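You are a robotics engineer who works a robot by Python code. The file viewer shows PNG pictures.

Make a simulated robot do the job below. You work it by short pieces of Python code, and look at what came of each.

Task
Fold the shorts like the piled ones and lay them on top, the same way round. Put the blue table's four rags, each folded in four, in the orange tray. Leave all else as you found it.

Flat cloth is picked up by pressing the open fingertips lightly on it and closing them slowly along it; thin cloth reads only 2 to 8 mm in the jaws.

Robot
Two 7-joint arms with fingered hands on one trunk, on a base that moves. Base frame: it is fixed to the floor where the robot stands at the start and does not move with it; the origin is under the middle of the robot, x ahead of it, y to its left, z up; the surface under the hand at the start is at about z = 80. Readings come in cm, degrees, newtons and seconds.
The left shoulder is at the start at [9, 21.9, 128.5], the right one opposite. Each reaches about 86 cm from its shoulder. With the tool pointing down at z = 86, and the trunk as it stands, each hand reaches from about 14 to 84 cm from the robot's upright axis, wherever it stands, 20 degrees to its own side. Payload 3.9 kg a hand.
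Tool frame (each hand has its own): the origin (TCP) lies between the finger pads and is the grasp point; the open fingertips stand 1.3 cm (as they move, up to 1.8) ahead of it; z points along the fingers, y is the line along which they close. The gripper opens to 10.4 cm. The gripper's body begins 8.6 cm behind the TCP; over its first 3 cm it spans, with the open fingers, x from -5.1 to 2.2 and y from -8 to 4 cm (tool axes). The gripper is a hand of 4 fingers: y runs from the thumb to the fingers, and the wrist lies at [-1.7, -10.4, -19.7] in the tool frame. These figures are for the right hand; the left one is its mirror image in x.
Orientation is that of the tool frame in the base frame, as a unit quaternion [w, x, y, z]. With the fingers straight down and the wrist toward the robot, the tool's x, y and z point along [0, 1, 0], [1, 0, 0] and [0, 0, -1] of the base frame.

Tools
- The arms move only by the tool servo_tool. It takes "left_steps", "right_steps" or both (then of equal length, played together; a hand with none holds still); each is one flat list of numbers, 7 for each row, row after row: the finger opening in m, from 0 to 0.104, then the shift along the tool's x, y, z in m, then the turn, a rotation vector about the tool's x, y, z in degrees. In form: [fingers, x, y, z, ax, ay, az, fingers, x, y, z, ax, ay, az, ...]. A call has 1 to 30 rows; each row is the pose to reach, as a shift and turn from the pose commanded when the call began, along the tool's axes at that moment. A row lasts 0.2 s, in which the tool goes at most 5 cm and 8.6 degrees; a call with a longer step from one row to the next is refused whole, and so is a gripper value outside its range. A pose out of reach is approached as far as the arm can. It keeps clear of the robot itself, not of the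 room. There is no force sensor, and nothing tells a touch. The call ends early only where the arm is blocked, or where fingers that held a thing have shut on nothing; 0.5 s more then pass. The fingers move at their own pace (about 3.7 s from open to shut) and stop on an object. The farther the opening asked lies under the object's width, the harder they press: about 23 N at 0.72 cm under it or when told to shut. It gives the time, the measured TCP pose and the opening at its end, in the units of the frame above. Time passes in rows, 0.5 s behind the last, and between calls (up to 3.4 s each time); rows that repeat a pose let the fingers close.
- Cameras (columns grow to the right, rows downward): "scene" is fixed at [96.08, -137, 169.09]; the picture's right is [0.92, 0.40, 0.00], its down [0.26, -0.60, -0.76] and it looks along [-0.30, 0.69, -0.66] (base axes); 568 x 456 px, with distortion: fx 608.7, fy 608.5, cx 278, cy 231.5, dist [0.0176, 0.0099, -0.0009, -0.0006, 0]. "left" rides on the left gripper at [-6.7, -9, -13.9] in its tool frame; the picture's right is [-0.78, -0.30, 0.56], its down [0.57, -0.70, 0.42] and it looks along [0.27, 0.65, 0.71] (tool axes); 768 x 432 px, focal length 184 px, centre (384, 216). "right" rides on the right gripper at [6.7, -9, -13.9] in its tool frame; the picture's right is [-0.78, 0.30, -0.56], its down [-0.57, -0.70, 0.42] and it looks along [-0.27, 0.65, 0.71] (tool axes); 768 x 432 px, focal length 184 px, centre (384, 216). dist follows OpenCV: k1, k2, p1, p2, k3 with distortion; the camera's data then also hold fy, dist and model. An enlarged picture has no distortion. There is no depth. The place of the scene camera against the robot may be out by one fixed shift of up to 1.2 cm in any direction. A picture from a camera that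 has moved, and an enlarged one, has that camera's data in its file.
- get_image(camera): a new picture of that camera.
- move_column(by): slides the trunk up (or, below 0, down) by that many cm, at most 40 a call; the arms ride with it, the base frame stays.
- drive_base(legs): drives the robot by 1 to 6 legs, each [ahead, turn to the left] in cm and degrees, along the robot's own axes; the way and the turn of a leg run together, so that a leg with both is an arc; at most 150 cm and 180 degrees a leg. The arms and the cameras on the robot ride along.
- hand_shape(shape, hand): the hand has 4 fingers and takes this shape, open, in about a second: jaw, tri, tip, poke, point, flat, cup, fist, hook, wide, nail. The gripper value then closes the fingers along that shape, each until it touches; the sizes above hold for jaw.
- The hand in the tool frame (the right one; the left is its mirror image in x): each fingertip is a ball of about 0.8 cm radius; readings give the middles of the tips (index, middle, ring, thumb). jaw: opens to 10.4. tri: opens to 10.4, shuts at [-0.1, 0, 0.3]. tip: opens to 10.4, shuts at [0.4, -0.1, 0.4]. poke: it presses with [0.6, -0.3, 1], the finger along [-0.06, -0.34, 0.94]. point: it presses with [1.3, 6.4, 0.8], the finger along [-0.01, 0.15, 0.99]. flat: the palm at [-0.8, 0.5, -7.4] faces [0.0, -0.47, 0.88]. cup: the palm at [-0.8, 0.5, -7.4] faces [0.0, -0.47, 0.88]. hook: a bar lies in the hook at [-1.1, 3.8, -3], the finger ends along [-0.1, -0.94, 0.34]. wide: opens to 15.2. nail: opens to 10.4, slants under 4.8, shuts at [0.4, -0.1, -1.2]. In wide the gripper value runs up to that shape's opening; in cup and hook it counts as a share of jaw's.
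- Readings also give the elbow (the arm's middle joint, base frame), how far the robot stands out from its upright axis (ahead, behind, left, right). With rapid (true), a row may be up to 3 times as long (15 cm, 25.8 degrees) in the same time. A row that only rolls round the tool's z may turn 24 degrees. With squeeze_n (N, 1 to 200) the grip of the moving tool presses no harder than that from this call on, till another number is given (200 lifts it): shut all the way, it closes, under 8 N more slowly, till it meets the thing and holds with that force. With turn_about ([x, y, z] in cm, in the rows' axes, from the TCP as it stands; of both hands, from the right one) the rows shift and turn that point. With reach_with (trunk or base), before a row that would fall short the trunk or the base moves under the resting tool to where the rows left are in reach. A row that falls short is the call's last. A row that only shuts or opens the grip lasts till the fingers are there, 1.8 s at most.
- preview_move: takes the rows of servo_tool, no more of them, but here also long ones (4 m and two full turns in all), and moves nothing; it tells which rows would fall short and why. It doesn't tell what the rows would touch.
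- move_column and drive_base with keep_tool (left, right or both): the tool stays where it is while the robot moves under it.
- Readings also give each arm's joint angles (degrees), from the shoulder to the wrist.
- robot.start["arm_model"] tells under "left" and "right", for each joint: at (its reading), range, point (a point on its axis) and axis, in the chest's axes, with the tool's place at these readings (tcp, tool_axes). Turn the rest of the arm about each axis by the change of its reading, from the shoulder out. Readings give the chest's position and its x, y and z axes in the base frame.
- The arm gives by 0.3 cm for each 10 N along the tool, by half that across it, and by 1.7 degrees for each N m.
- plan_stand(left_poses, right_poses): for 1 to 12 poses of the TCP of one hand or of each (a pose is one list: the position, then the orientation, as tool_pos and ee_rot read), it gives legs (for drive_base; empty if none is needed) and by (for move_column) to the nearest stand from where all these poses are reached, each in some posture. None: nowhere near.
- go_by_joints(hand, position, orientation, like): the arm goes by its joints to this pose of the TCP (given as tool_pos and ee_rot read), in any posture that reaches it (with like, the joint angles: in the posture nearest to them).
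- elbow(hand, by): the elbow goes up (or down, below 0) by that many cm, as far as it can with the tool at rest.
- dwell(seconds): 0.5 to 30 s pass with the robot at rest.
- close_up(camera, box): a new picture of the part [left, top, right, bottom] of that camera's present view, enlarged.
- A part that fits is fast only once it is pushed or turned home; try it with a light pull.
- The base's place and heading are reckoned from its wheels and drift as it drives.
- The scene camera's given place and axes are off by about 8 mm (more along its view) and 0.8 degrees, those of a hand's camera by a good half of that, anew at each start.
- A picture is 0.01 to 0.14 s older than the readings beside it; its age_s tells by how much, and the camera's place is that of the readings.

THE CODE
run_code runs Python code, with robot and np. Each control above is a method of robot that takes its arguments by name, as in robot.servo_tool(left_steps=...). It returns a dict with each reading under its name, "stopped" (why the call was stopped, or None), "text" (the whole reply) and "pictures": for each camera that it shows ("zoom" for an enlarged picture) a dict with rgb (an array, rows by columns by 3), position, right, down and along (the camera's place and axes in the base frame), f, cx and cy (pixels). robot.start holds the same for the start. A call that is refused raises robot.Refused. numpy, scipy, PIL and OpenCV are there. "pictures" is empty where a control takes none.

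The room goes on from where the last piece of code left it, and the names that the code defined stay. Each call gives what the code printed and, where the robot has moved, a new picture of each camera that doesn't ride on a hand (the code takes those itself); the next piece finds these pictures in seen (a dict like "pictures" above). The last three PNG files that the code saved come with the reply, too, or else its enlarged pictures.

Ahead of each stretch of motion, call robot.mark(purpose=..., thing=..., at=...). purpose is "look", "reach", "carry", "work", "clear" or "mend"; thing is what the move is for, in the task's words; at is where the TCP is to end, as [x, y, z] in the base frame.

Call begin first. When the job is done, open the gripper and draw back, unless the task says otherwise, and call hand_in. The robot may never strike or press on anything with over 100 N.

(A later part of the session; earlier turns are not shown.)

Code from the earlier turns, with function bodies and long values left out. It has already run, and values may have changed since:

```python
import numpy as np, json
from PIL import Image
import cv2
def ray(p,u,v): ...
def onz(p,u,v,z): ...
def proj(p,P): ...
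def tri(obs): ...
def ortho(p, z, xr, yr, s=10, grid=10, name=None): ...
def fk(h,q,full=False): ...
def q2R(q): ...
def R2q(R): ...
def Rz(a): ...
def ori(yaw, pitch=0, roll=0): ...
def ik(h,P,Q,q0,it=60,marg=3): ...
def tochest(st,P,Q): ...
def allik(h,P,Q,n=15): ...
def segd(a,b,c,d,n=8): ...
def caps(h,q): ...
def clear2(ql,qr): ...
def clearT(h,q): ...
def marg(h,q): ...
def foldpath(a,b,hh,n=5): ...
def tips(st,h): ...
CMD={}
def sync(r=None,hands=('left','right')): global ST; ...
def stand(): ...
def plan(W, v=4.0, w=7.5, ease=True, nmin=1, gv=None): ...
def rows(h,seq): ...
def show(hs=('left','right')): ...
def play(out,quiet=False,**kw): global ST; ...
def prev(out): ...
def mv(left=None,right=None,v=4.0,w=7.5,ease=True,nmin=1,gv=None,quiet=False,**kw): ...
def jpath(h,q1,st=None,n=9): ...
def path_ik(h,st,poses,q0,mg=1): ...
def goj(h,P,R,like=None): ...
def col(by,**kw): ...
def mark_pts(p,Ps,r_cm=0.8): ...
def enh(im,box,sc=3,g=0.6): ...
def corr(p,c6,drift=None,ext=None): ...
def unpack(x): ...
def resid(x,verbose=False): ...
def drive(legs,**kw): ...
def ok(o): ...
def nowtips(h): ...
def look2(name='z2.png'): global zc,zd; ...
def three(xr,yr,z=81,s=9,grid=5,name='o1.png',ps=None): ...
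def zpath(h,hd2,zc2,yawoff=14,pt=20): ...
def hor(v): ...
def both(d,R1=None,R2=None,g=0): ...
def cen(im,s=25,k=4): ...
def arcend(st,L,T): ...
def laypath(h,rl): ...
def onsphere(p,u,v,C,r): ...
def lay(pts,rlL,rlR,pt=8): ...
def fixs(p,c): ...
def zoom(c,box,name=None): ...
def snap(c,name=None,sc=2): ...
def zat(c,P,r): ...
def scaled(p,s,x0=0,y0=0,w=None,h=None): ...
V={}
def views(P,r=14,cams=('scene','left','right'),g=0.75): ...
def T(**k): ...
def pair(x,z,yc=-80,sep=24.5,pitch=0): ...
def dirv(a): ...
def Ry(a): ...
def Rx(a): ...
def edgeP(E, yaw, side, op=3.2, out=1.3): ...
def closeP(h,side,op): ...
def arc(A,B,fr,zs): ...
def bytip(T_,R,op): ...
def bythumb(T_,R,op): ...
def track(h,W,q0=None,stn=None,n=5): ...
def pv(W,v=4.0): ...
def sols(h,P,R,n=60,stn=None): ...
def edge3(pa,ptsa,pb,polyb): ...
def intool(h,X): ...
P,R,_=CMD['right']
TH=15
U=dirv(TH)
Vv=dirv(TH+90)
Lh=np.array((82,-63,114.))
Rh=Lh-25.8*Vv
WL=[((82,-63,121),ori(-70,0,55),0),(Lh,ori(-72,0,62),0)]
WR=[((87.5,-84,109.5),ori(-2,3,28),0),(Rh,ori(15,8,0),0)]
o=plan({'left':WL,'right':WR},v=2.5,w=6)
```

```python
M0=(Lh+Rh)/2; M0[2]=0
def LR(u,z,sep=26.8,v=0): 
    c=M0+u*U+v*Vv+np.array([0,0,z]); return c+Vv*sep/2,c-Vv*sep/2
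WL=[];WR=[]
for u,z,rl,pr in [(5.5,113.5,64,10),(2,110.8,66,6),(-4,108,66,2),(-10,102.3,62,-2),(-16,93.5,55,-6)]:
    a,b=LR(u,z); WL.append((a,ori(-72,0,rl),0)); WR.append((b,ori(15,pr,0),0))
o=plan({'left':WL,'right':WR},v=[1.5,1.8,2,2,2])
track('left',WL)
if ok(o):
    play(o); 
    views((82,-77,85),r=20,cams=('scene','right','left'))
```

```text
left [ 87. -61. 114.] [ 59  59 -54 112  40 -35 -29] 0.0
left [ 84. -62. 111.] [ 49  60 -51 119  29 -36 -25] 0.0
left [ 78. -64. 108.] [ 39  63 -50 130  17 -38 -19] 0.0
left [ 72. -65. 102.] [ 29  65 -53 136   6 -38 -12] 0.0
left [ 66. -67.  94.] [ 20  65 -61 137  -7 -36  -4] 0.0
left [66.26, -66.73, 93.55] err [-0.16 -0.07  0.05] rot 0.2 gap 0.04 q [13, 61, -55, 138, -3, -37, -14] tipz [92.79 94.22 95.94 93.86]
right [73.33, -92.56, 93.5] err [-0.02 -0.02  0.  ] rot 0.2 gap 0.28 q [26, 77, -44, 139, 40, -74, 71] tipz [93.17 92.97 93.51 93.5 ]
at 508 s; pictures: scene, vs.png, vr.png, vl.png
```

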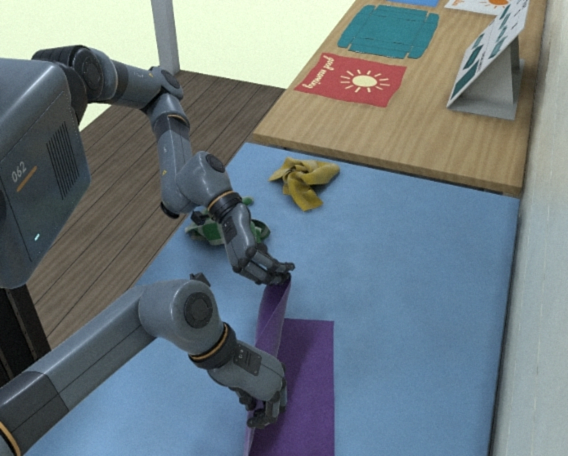

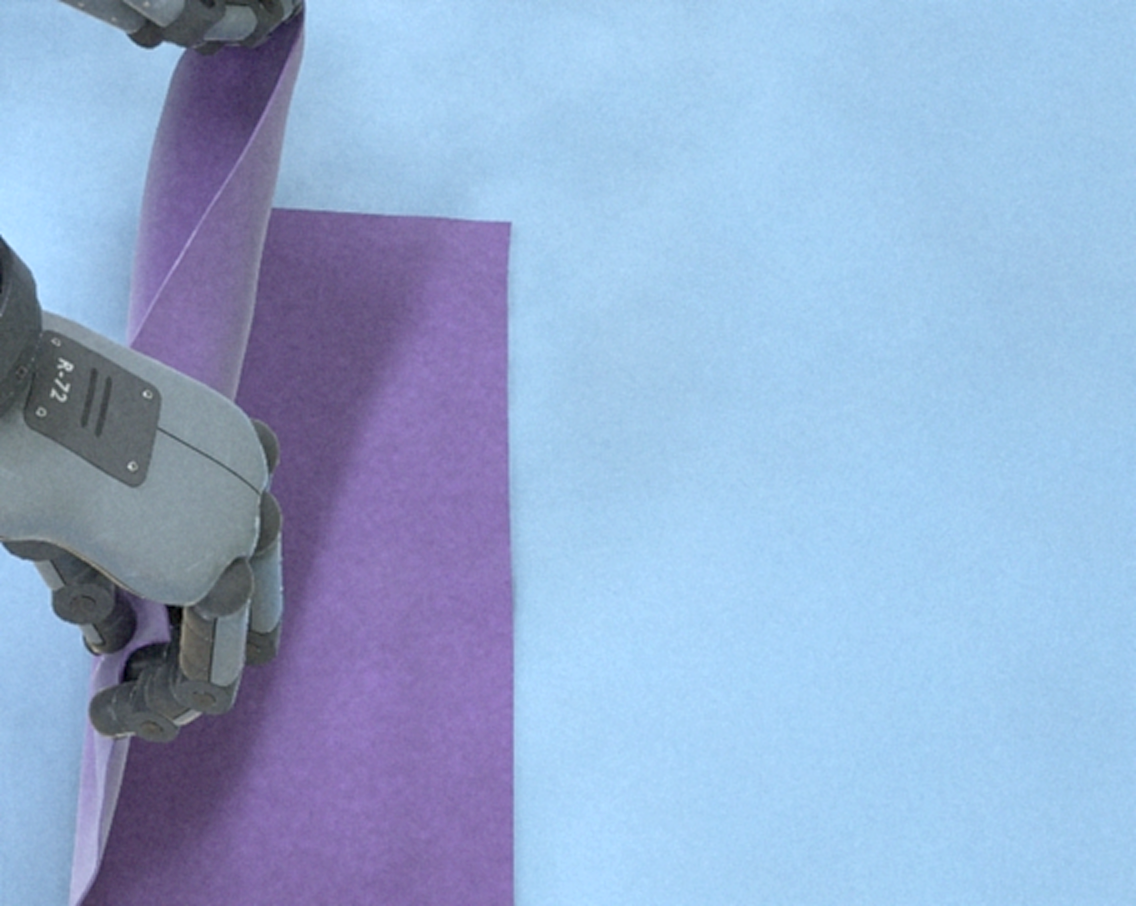

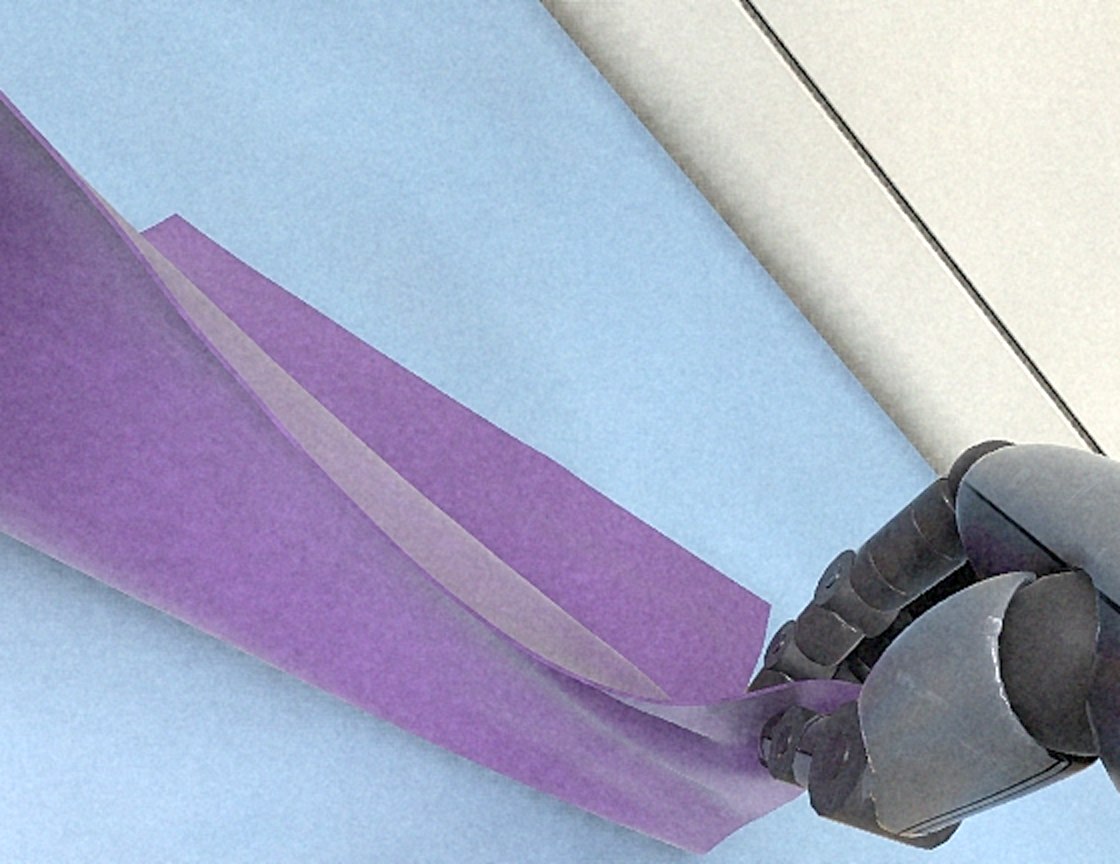

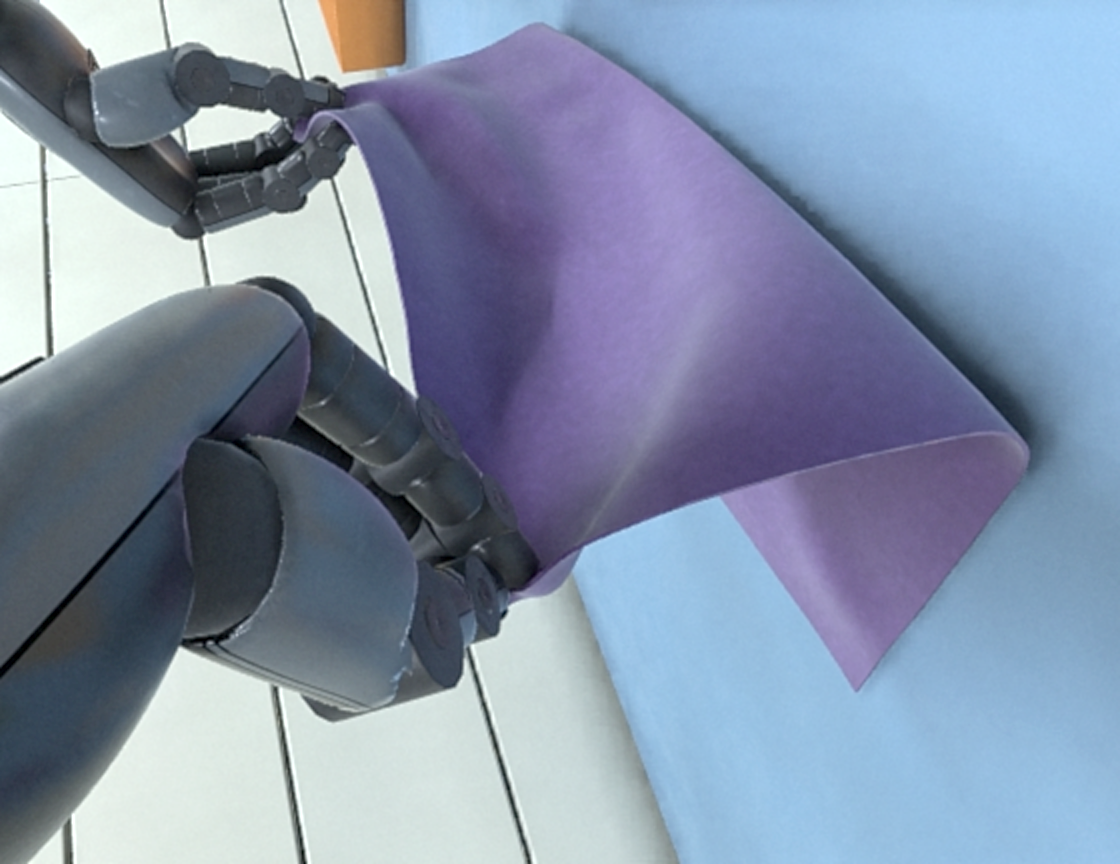

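```python
FL=T(s=(510,222),r=(177,213),l=(857,692))
FLs=onz(V['s'],510,222,80.3); FR=onz(V['r'],770,604,80.3); print(FLs,onz(V['r'],177,213,80.3),onz(V['l'],857,692,80.3),FR,np.linalg.norm(FR-FLs))
def uv_(X): d=np.array(X)-M0; return np.array([d@U,d@Vv,X[2]]).round(1)
print(uv_(FLs),uv_(FR),uv_(onz(V['s'],272,208,80.3)),uv_(onz(V['s'],514,900,80.3)),uv_(onz(V['l'],1027,465,80.5)),uv_(onz(V['r'],708,853,80.8)))
look2()
views(CMD['left'][0],r=5,cams=('scene',))
```

```text
[ 75.7 -61.8  80.3] [0.39 0.61 0.43]
[ 75.27464289 -61.54359419  80.3       ] [ 76.34306974 -61.54891989  80.3       ] [ 74.89622555 -61.83550872  80.3       ] [ 86.80775426 -90.73727284  80.3       ] 31.3892263509005
[-6.1 16.  80.3] [ -2.5 -15.1  80.3] [-15.6  15.4  80.3] [ -3.7 -12.8  80.3] [-18.6  15.   80.5] [-16.3 -17.8  80.8]
at 508 s; pictures: z2.png, vs.png
```

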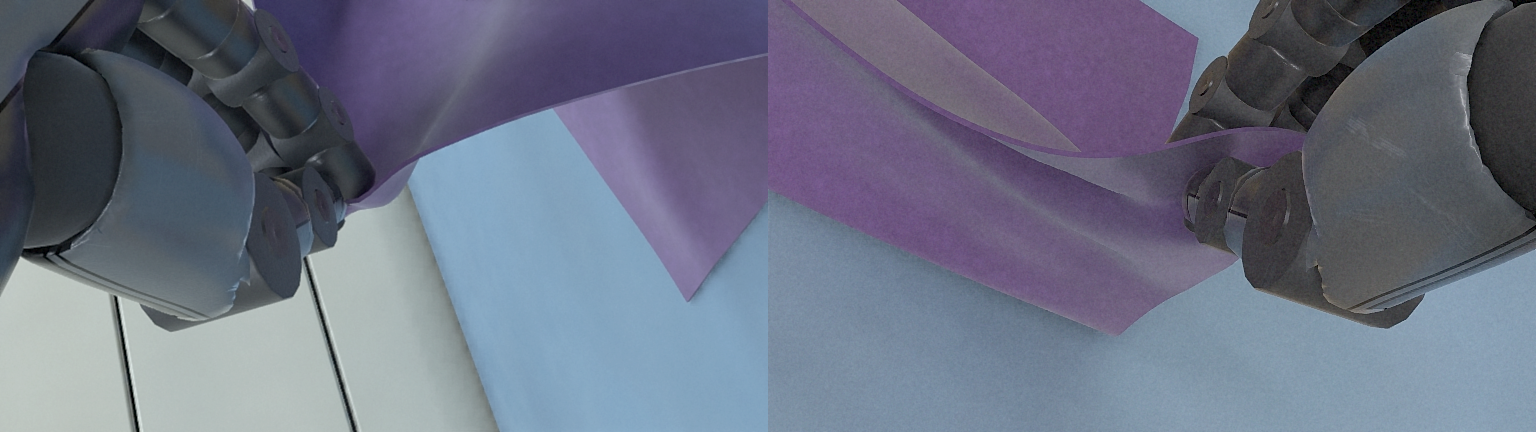

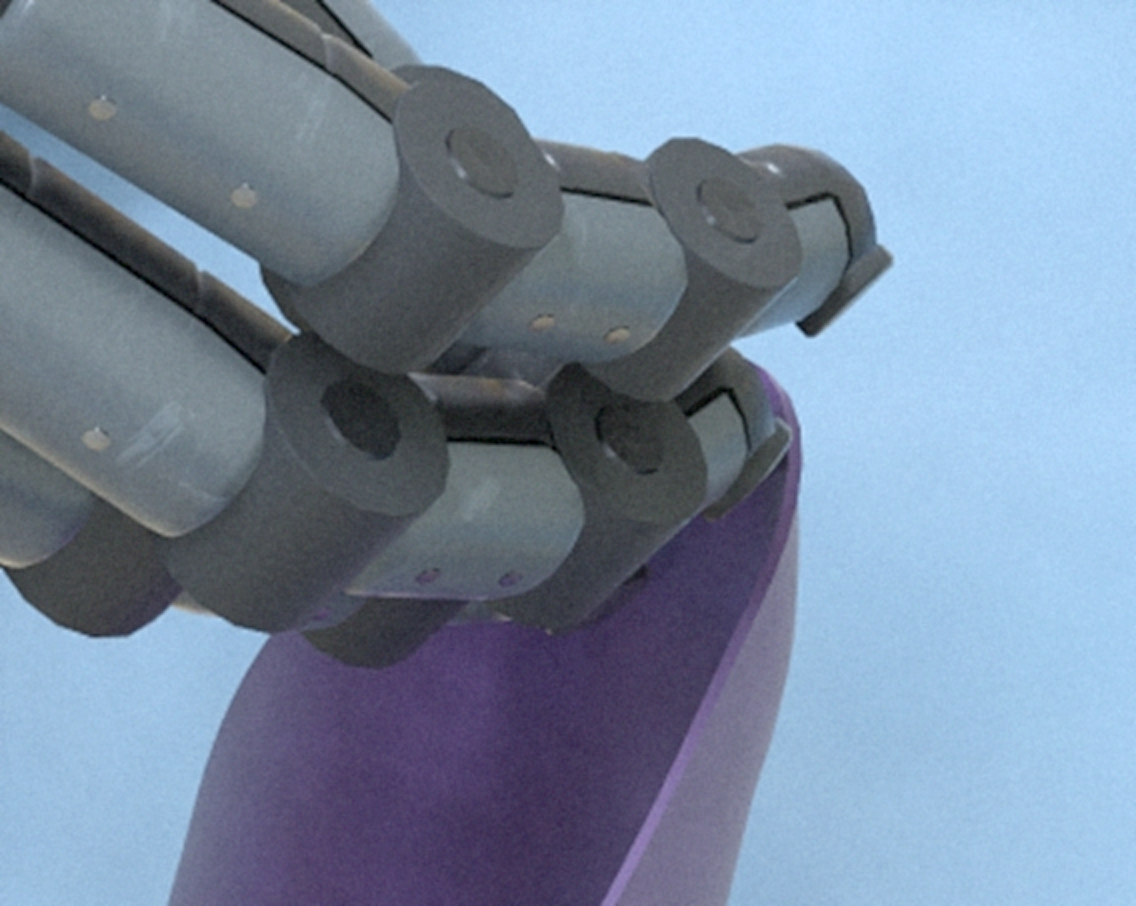

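```python
TH=20; U=dirv(TH); Vv=dirv(TH+90); M0=np.array([80.85,-76.25,0])
WL=[];WR=[]
for u,z,rl,pl,pr,sep in [(-16.2,90.6,40,0,-10,27.0),(-11.5,91,38,3,-12,27.2),(-6,87.6,24,9,-18,27.3),(-1.9,82.7,6,16,-24,27.3)]:
    a,b=LR(u,z,sep,0.4); WL.append((a,ori(-70,pl,rl),0)); WR.append((b,ori(20,pr,0),0))
o=plan({'left':WL,'right':WR},v=[1.5,1.8,1.8,1.4],w=5)
if ok(o):
    robot.mark(purpose='work',thing='purple rag',at=[float(x) for x in WR[-1][0]])
    play(o)
    views((73,-79,82),r=20,cams=('scene','right','left'))
```

```text
left [74.12, -63.7, 82.79] err [-0.14 -0.    0.09] rot 0.3 gap 0.04 q [44, 54, -58, 96, 109, -40, -63] tipz [82.6  82.72 83.04 83.13]
right [83.59, -89.33, 82.69] err [-0.01  0.02 -0.01] rot 0.2 gap 0.28 q [44, 51, -56, 95, 56, -74, 45] tipz [82.13 81.87 82.56 82.73]
at 513 s; pictures: scene, vs.png, vr.png, vl.png
```

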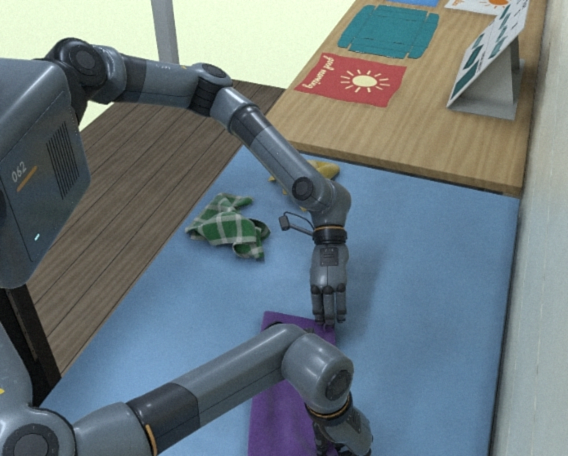

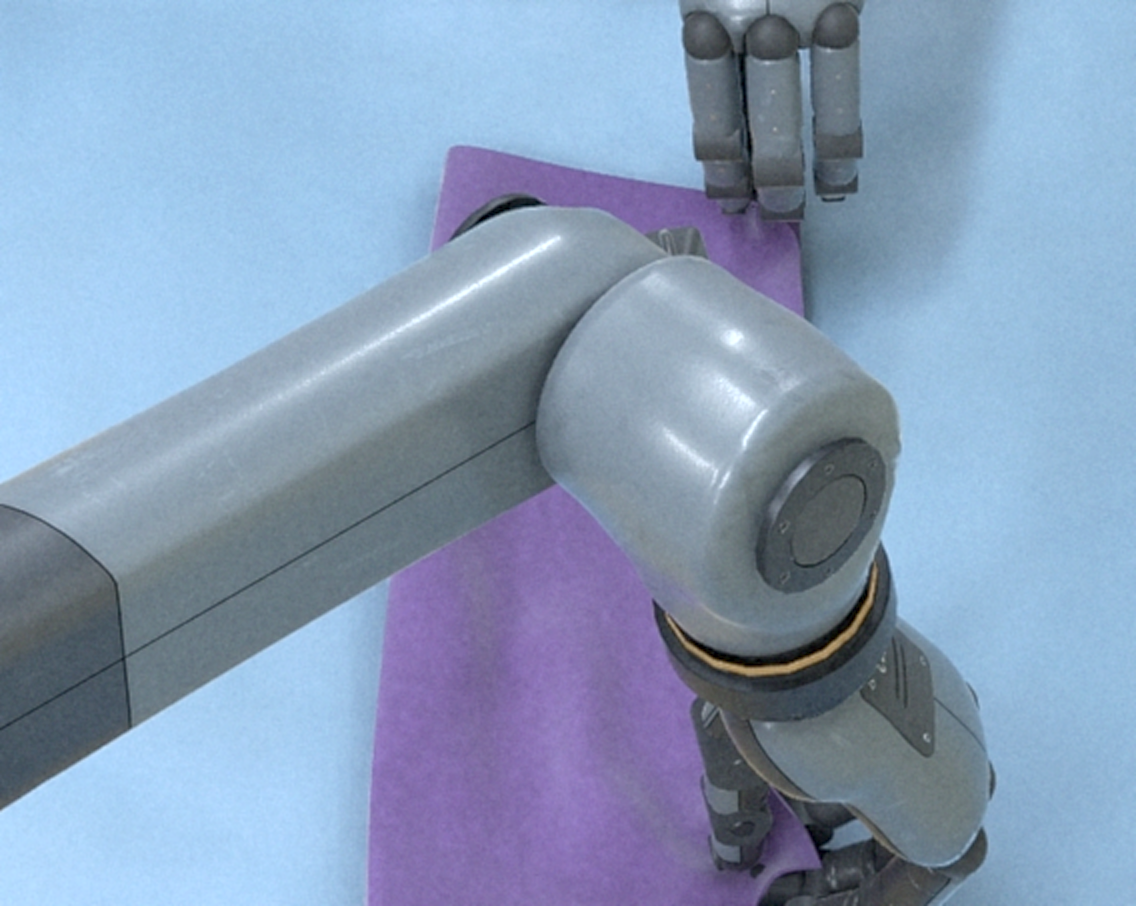

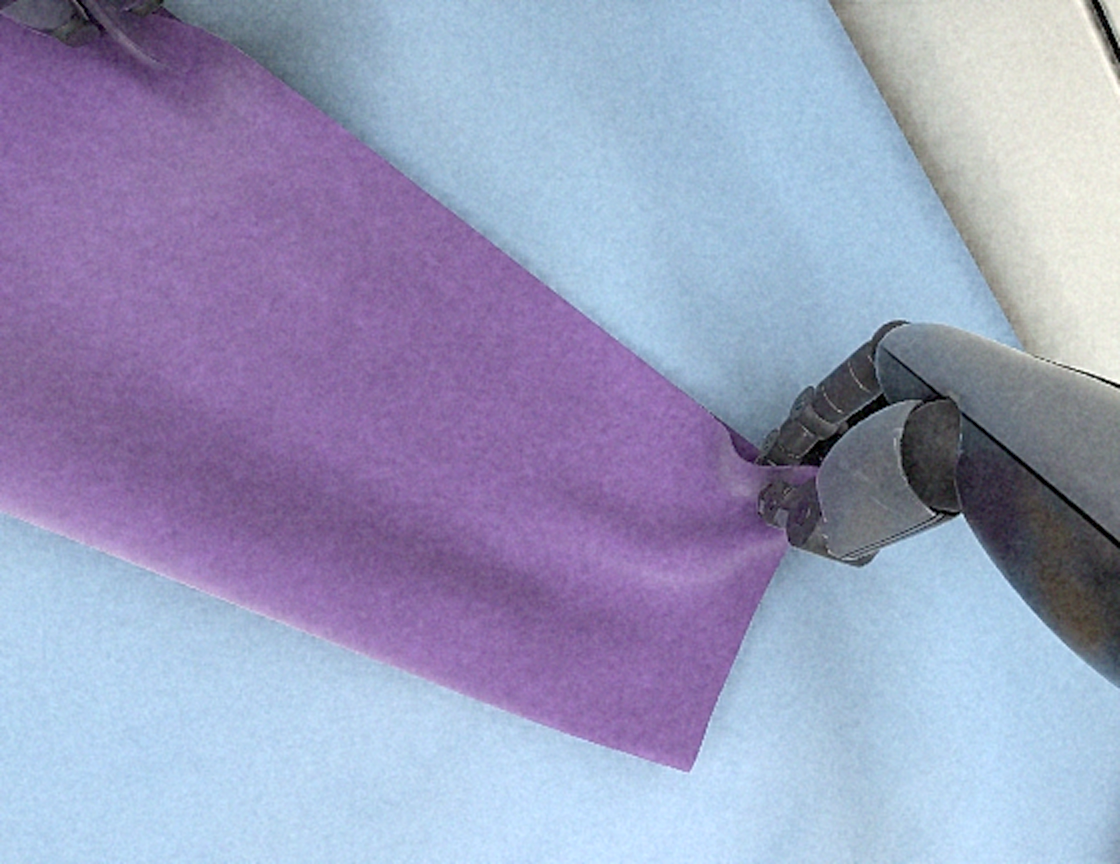

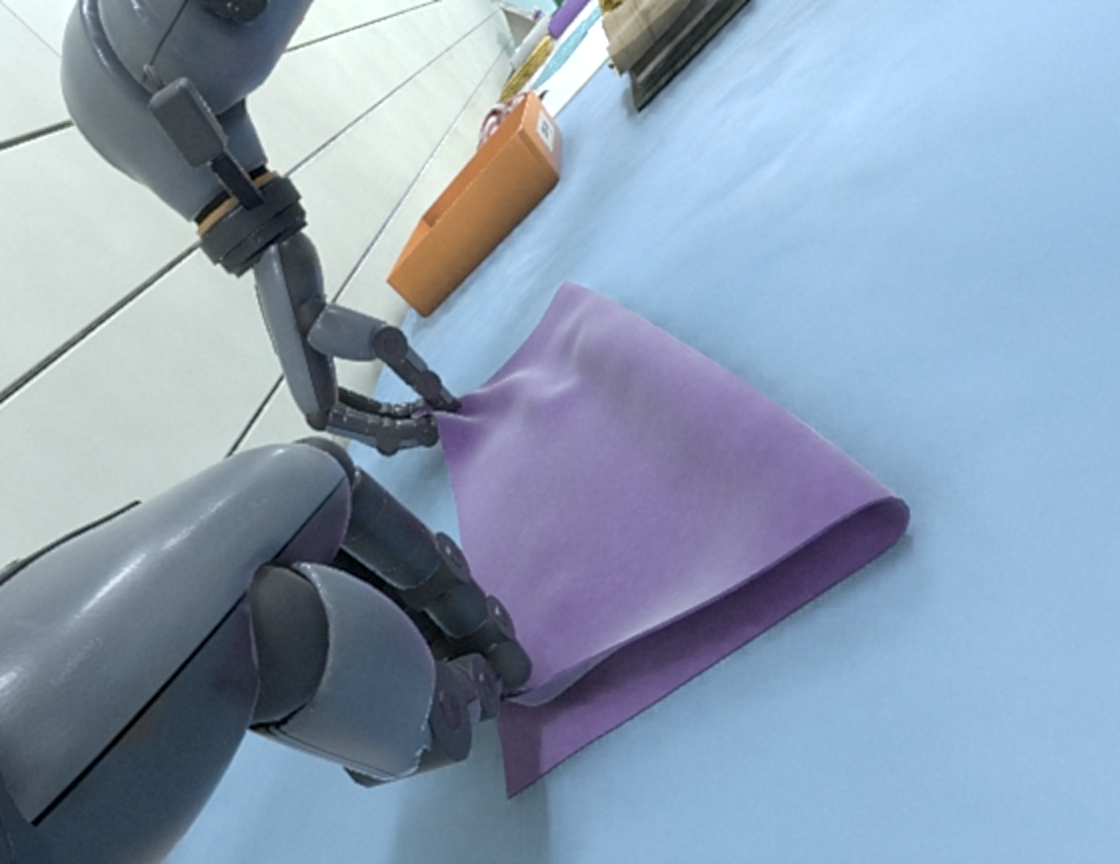

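```python
def uv_(X): d=np.array(X)-M0; return np.array([d@U,d@Vv,X[2]]).round(1)
print('low corner',uv_(onz(V['l'],510,797,80.3)),'fold L',uv_(T(s=(450,147),l=(905,500))),'fold R',uv_(T(r=(690,771),l=(566,283))))
print('top edge',uv_(onz(V['r'],450,205,81.3)),uv_(onz(V['r'],450,205,82.3)),uv_(onz(V['l'],452,500,81.3)),uv_(onz(V['l'],452,500,82.3)))
PL,RL,_=CMD['left']; PR,RR,_=CMD['right']
robot.mark(purpose='clear',thing='purple rag',at=[float(x) for x in PR+4*U+np.array([0,0,4])])
dz=np.array([0,0,1.])
mv(left=[(PL-0.3*dz+0.2*Vv,None,1.8),(PL+3.4*Vv+0.2*dz,None,2.4),(PL+5*Vv+5*dz,None,3)],right=[(PR-0.1*dz+0.3*U,None,1.8),(PR+4*U+0.2*dz,None,2.4),(PR+5.5*U+5*dz,None,3)],v=[0.3,1.0,2.0],gv=0.45,ease=False)
views((73,-79,82),r=20,cams=('scene','right','left'))
```

```text
[ 62.5 -65.8  81.7] [0.07 0.07]
[ 74.4 -96.3  81.5] [0.02 0.02]
low corner [-0.3 15.7 80.3] fold L [-13.6  16.1  81.7] fold R [-12.9 -16.6  81.5]
top edge [ 0.7  4.  81.3] [ 0.4  3.4 82.3] [-0.3 -3.  81.3] [-1.1 -0.5 82.3]
left [72.44, -59.05, 87.83] err [-0.11 -0.05  0.13] rot 0.3 gap 2.92 q [44, 63, -53, 101, 116, -45, -65] tipz [87.96 88.21 88.73 86.89]
right [88.71, -87.49, 87.72] err [-0.05 -0.02  0.02] rot 0.3 gap 2.84 q [54, 46, -55, 83, 62, -77, 39] tipz [86.52 86.42 86.72 88.39]
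at 516 s; pictures: scene, vs.png, vr.png, vl.png
```

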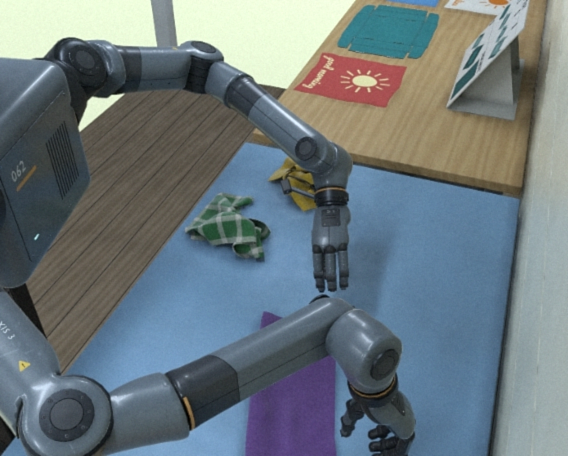

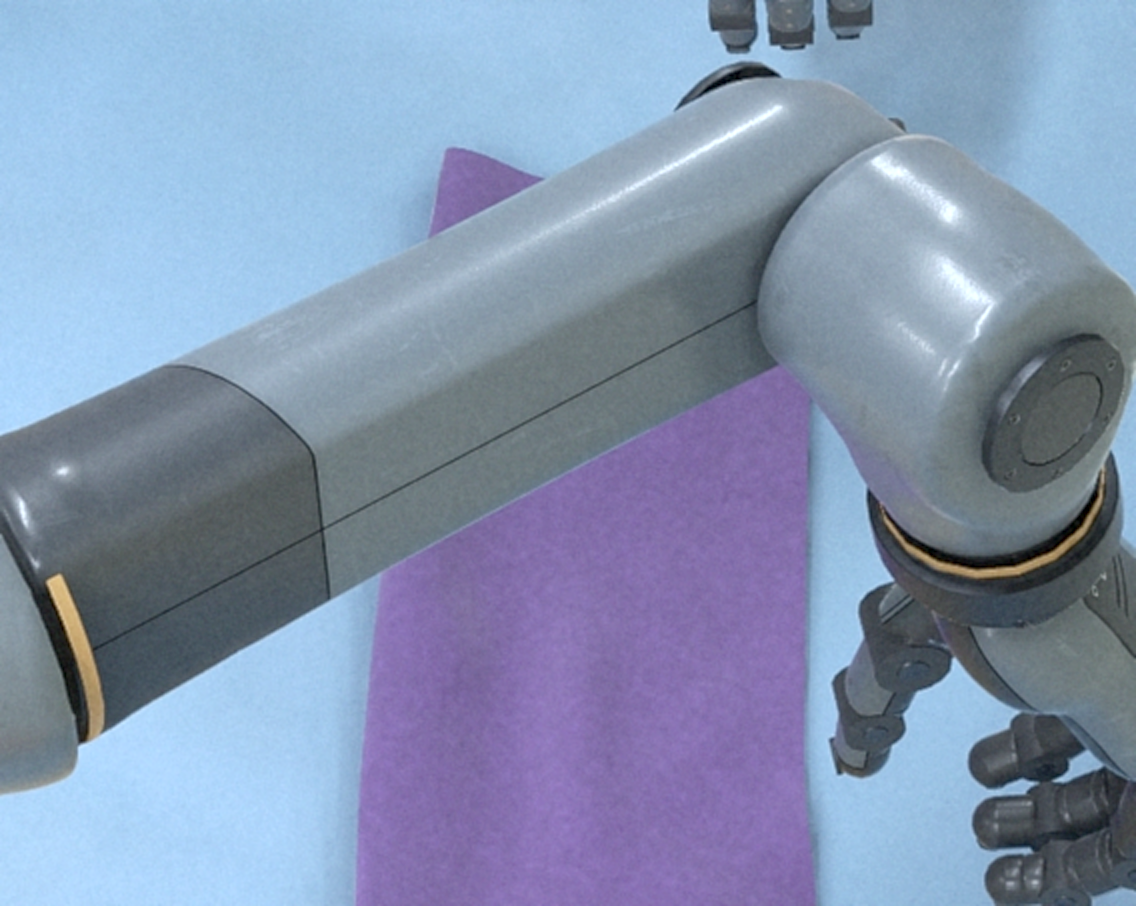

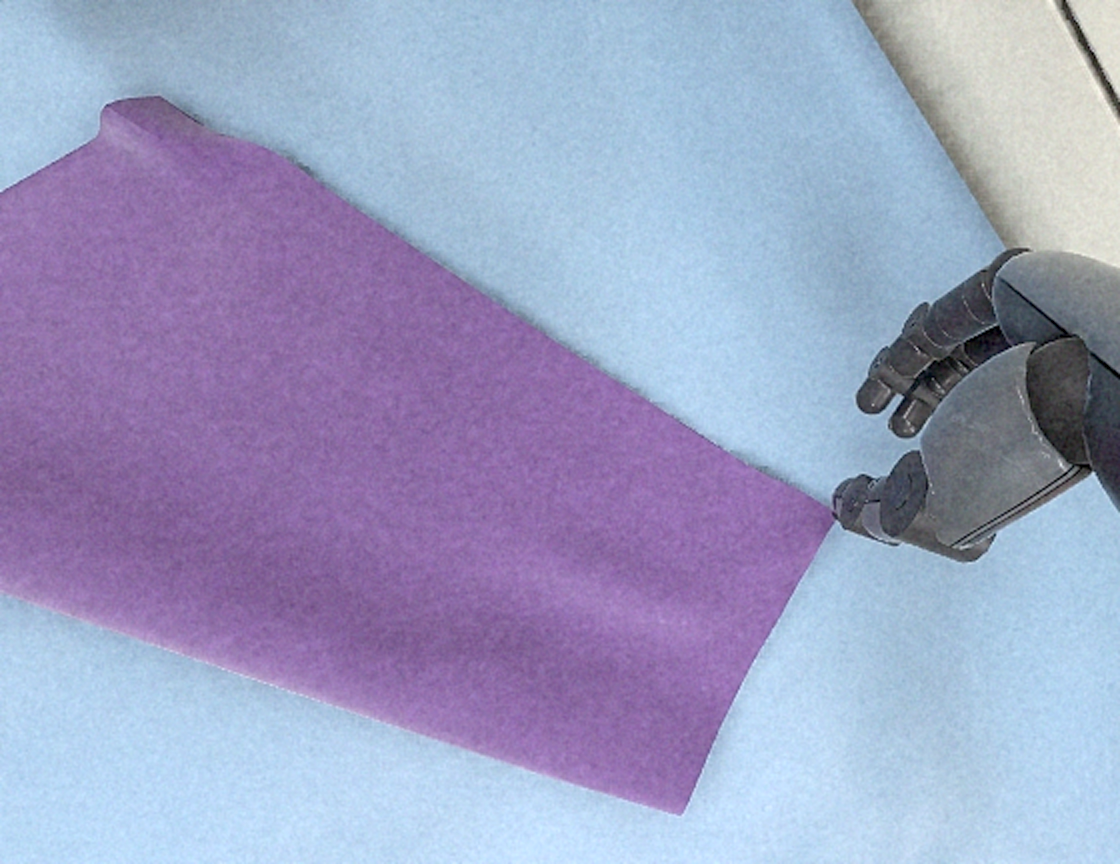

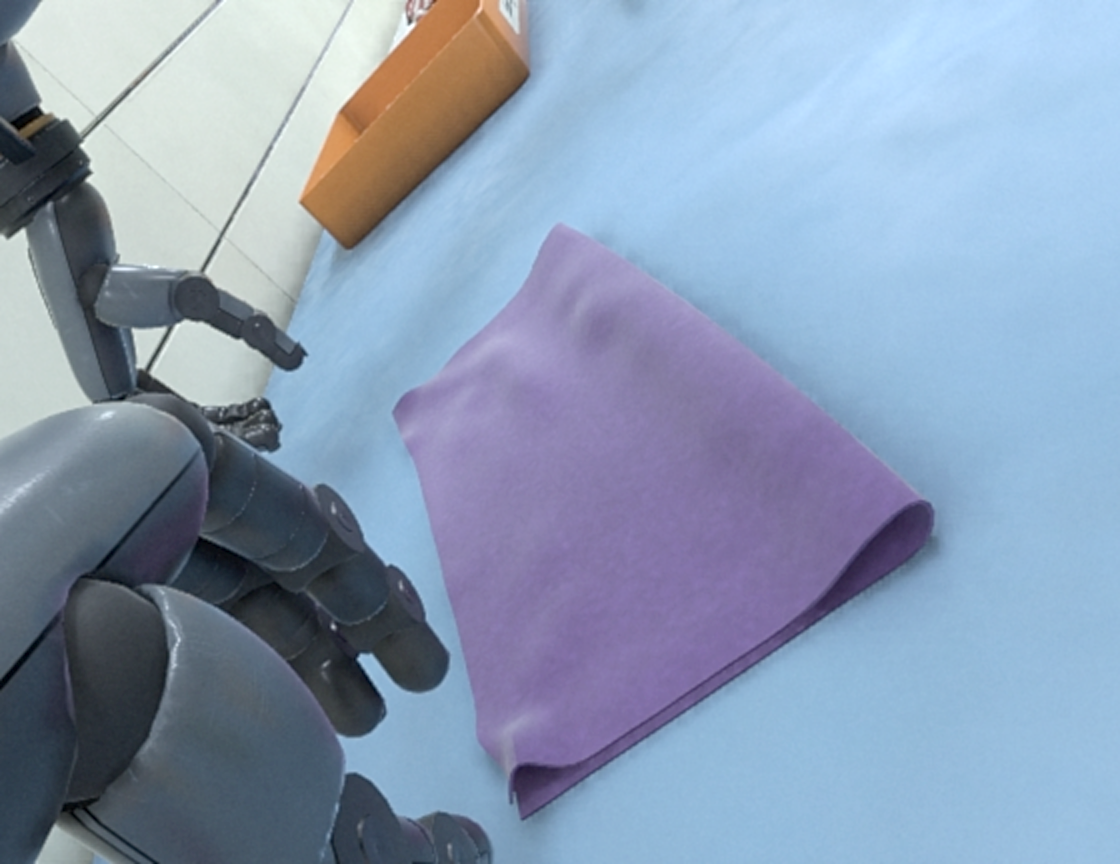

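```python
def orthoF(p,z,ur,vr,s=14,grid=5,o=None,th=None):
    o=M0 if o is None else o; th=TH if th is None else th; U_=dirv(th); V_=dirv(th+90)
    us=np.arange(ur[1],ur[0],-1/s); vs=np.arange(vr[1],vr[0],-1/s); A,B=np.meshgrid(us,vs,indexing='ij')
    X=np.array([o[0],o[1],z])+A[...,None]*U_+B[...,None]*V_
    uv=proj(p,X).astype(np.float32); im=cv2.remap(np.ascontiguousarray(p['rgb']),uv[...,0],uv[...,1],cv2.INTER_CUBIC)
    im=(255*(im/max(120,np.percentile(im,99.5))).clip(0,1)**0.8).astype(np.uint8); ov=im.copy()
    for x in np.arange(np.ceil(ur[0]/grid)*grid,ur[1]+.01,grid):
        r=int(round((ur[1]-x)*s)); cv2.line(ov,(0,r),(im.shape[1],r),(255,255,255),1); cv2.putText(im,f'{x:.0f}',(2,r-2),0,0.45,(255,0,0),1)
    for y in np.arange(np.ceil(vr[0]/grid)*grid,vr[1]+.01,grid):
        c=int(round((vr[1]-y)*s)); cv2.line(ov,(c,0),(c,im.shape[0]),(255,255,255),1); cv2.putText(im,f'{y:.0f}',(c+2,12),0,0.45,(255,0,0),1)
    return cv2.addWeighted(ov,0.3,im,0.7,0)
def allF(z,ur,vr,s=14,cams=('scene','left','right'),stack=np.vstack,grid=5):
    Image.fromarray(stack([orthoF(snap(c),z,ur,vr,s,grid) for c in cams])).save('o1.png')
allF(80.7,(-17,4),(-20,20),s=18)
def F(u,v,z): return M0+u*U+v*Vv+np.array([0,0,z])
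WL=[(F(-11.2,2,88),ori(-70,0,0),6),(F(-11.2,-1.3,81.3),ori(-70,0,0),6),(F(-11.2,-5,99),ori(-70,0,0),0),(F(-11.2,12,83),ori(-70,0,0),0)]
WR=[(F(-2.2,-5,89),ori(110,0,0),6),(F(-2.2,-1.3,81.3),ori(110,0,0),6),(F(-2.2,-5,99),ori(110,0,0),0),(F(-2.2,12,83),ori(110,0,0),0)]
track('left',WL); track('right',WR); pv({'left':WL,'right':WR});
```

```text
left [ 70. -78.  88.] [ 57  43 -69 111  75 -51 -12] 0.0
left [ 71. -81.  81.] [ 52  33 -71 100  68 -48 -15] 0.0
left [ 72. -85.  99.] [ 67  33 -61 107  78 -63  -4] 0.0
left [ 66. -69.  83.] [ 43  54 -63 114  78 -50 -27] 0.0
right [ 80. -82.  89.] [ 50  50 -49  91  99 -70 -55] 0.0
right [ 79. -78.  81.] [ 47  41 -52  84  92 -65 -58] 0.0
right [ 80. -82.  99.] [ 56  54 -43  96 104 -78 -49] 0.0
right [ 75. -66.  83.] [ 55  28 -60  81  85 -60 -44] 0.0
every row is in reach
left fingertips at the last pose, as now bent (base frame): [[66.1, -71.4, 82.7], [67.9, -70.7, 82.7], [69.8, -70.0, 83.0], [65.3, -66.7, 82.8]]
right fingertips at the last pose, as now bent (base frame): [[73.0, -63.9, 82.6], [74.9, -63.2, 82.6], [76.7, -62.5, 83.0], [75.4, -67.9, 82.7]]
at 516 s; pictures: scene, o1.png
```

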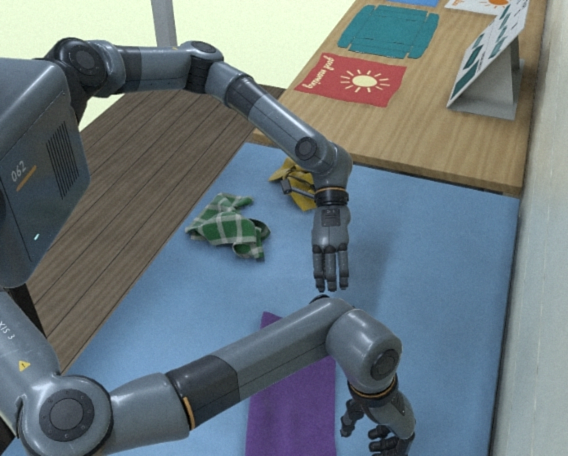

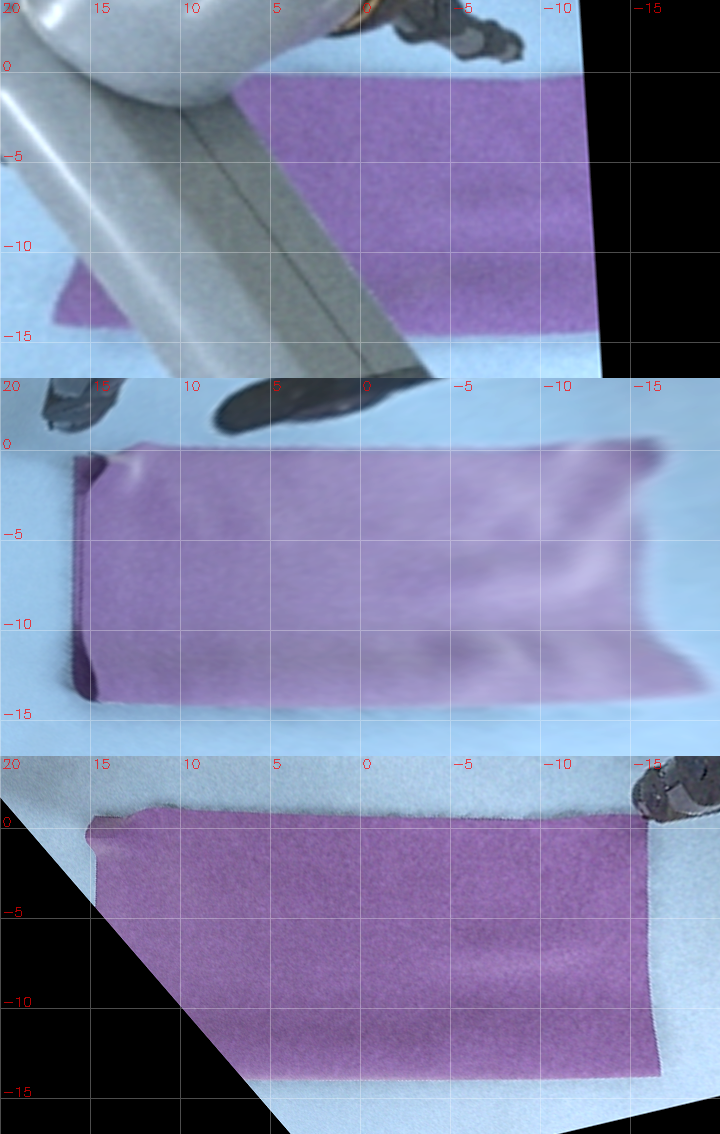

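```python
RL=ori(-70,0,0); RR=ori(110,0,0)
WL=[(F(-11.6,2,86.5),RL,6),(F(-11.6,-0.9,83.5),RL,6),(F(-11.6,-0.9,81.3),RL,6)]
WR=[(F(-1.5,-4,87),ori(104,-2,0),6),(F(-1.9,-1.5,83.5),RR,6),(F(-1.9,-1.5,81.4),RR,6)]
o=plan({'left':WL,'right':WR},v=[3,2,1])
if ok(o):
    robot.mark(purpose='reach',thing='purple rag',at=[float(x) for x in WR[-1][0]])
    play(o)
    views(F(-7,-1,82),r=14,cams=('scene','right','left'))
```

```text
left [70.13, -81.11, 81.41] err [-0.13 -0.05  0.11] rot 0.1 gap 5.88 q [58, 36, -79, 102, 71, -42, -11] tipz [80.99 81.02 81.32 81.08]
right [79.52, -78.29, 81.66] err [-0.06  0.02  0.26] rot 0.4 gap 6.0 q [46, 40, -51, 84, 92, -66, -58] tipz [81.35 81.23 81.66 81.34]
at 520 s; pictures: scene, vs.png, vr.png, vl.png
```

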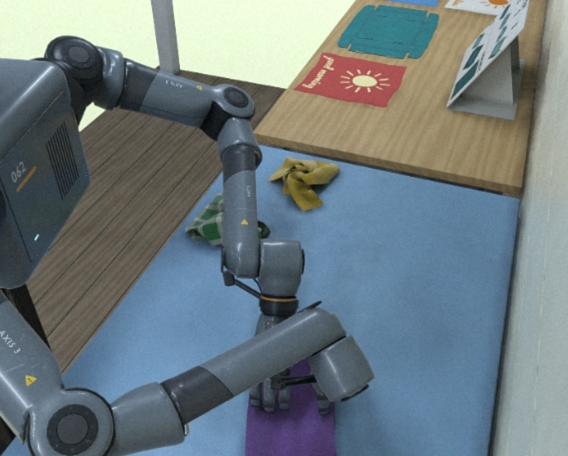

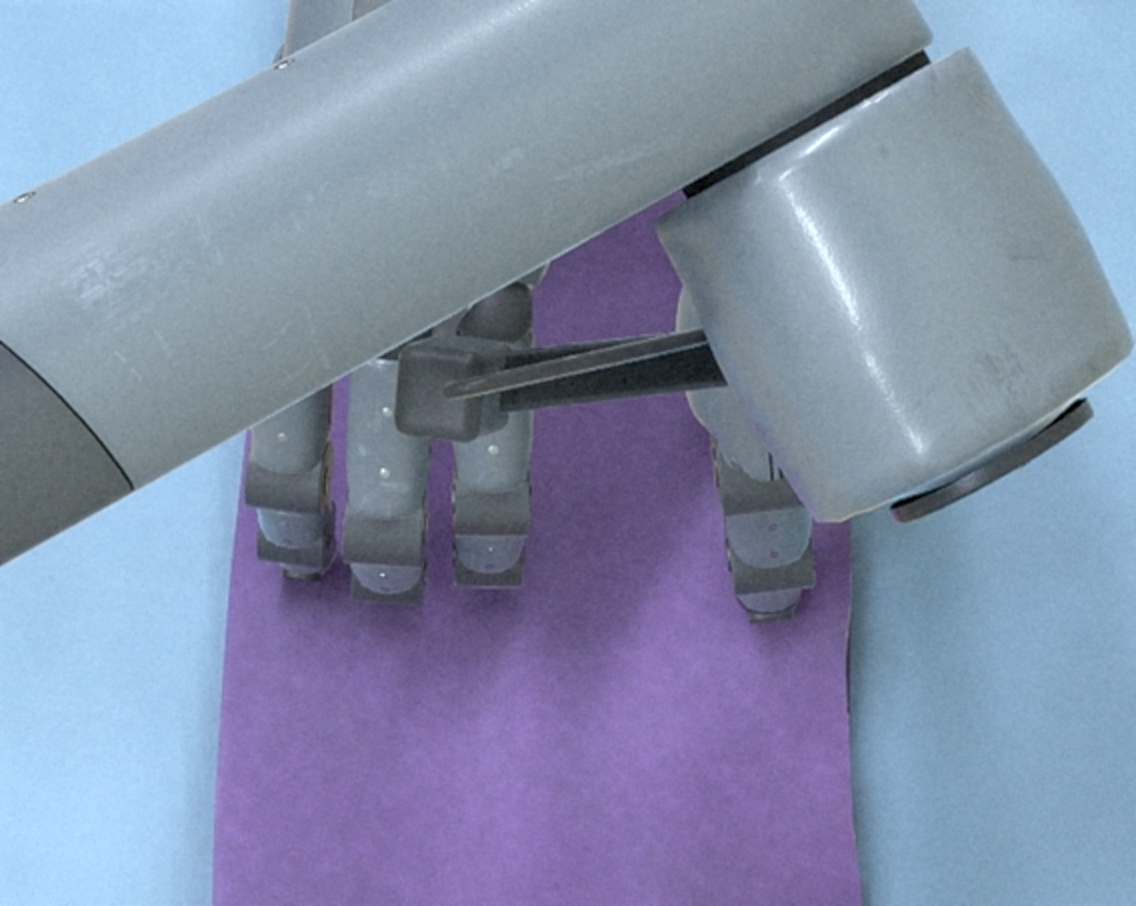

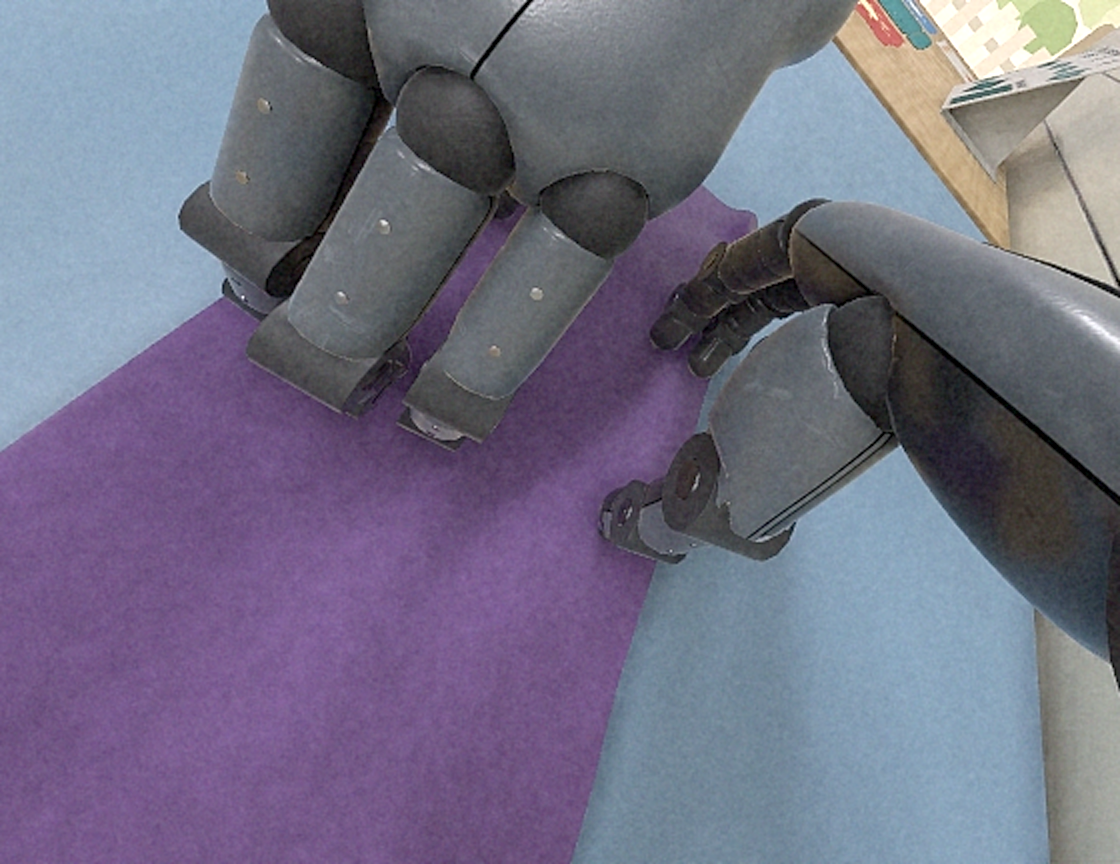

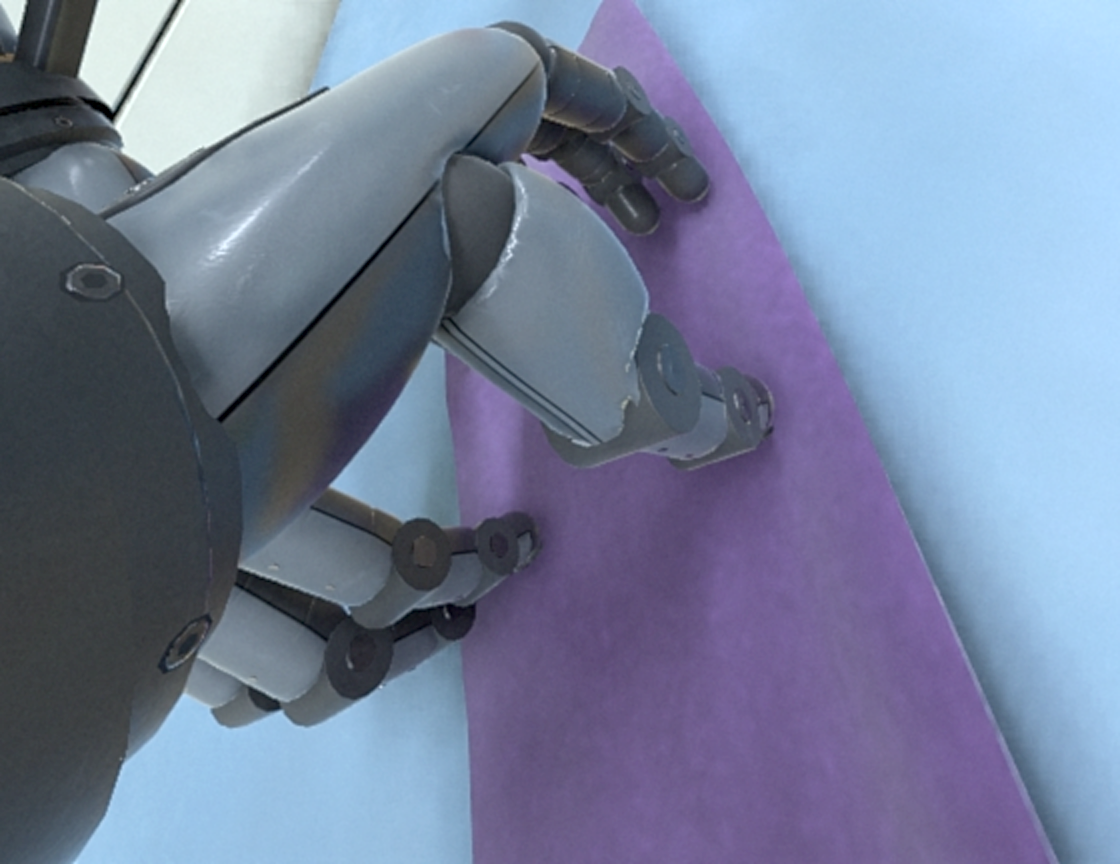

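```python
mv(left=[(F(-11.6,-0.9,80.95),RL,6)],right=[(F(-1.9,-1.5,81.3),RR,6)],v=0.4,ease=False)
robot.mark(purpose='work',thing='purple rag',at=[float(x) for x in F(-1.9,-1.5,81.3)])
mv(left=[(None,None,0),(None,None,0)],right=[(None,None,0),(None,None,0)],gv=0.4,ease=False)
views(F(-7,-1,82),r=16,cams=('scene','right','left'))
```

```text
left [70.12, -81.17, 81.35] err [-0.14 -0.11  0.4 ] rot 0.3 gap 5.88 q [58, 36, -79, 102, 70, -42, -11] tipz [80.94 80.98 81.28 81.03]
right [79.5, -78.27, 81.65] err [-0.08  0.04  0.35] rot 0.3 gap 6.0 q [46, 40, -51, 83, 91, -66, -58] tipz [81.33 81.22 81.64 81.34]
left [70.1, -81.17, 81.31] err [-0.16 -0.11  0.36] rot 0.3 gap 0.92 q [58, 36, -79, 102, 71, -42, -11] tipz [80.97 81.   81.18 81.32]
right [79.49, -78.29, 81.62] err [-0.09  0.02  0.32] rot 0.3 gap 0.68 q [46, 40, -51, 83, 91, -66, -58] tipz [81.24 81.28 81.51 81.61]
at 526 s; pictures: scene, vs.png, vr.png, vl.png
```

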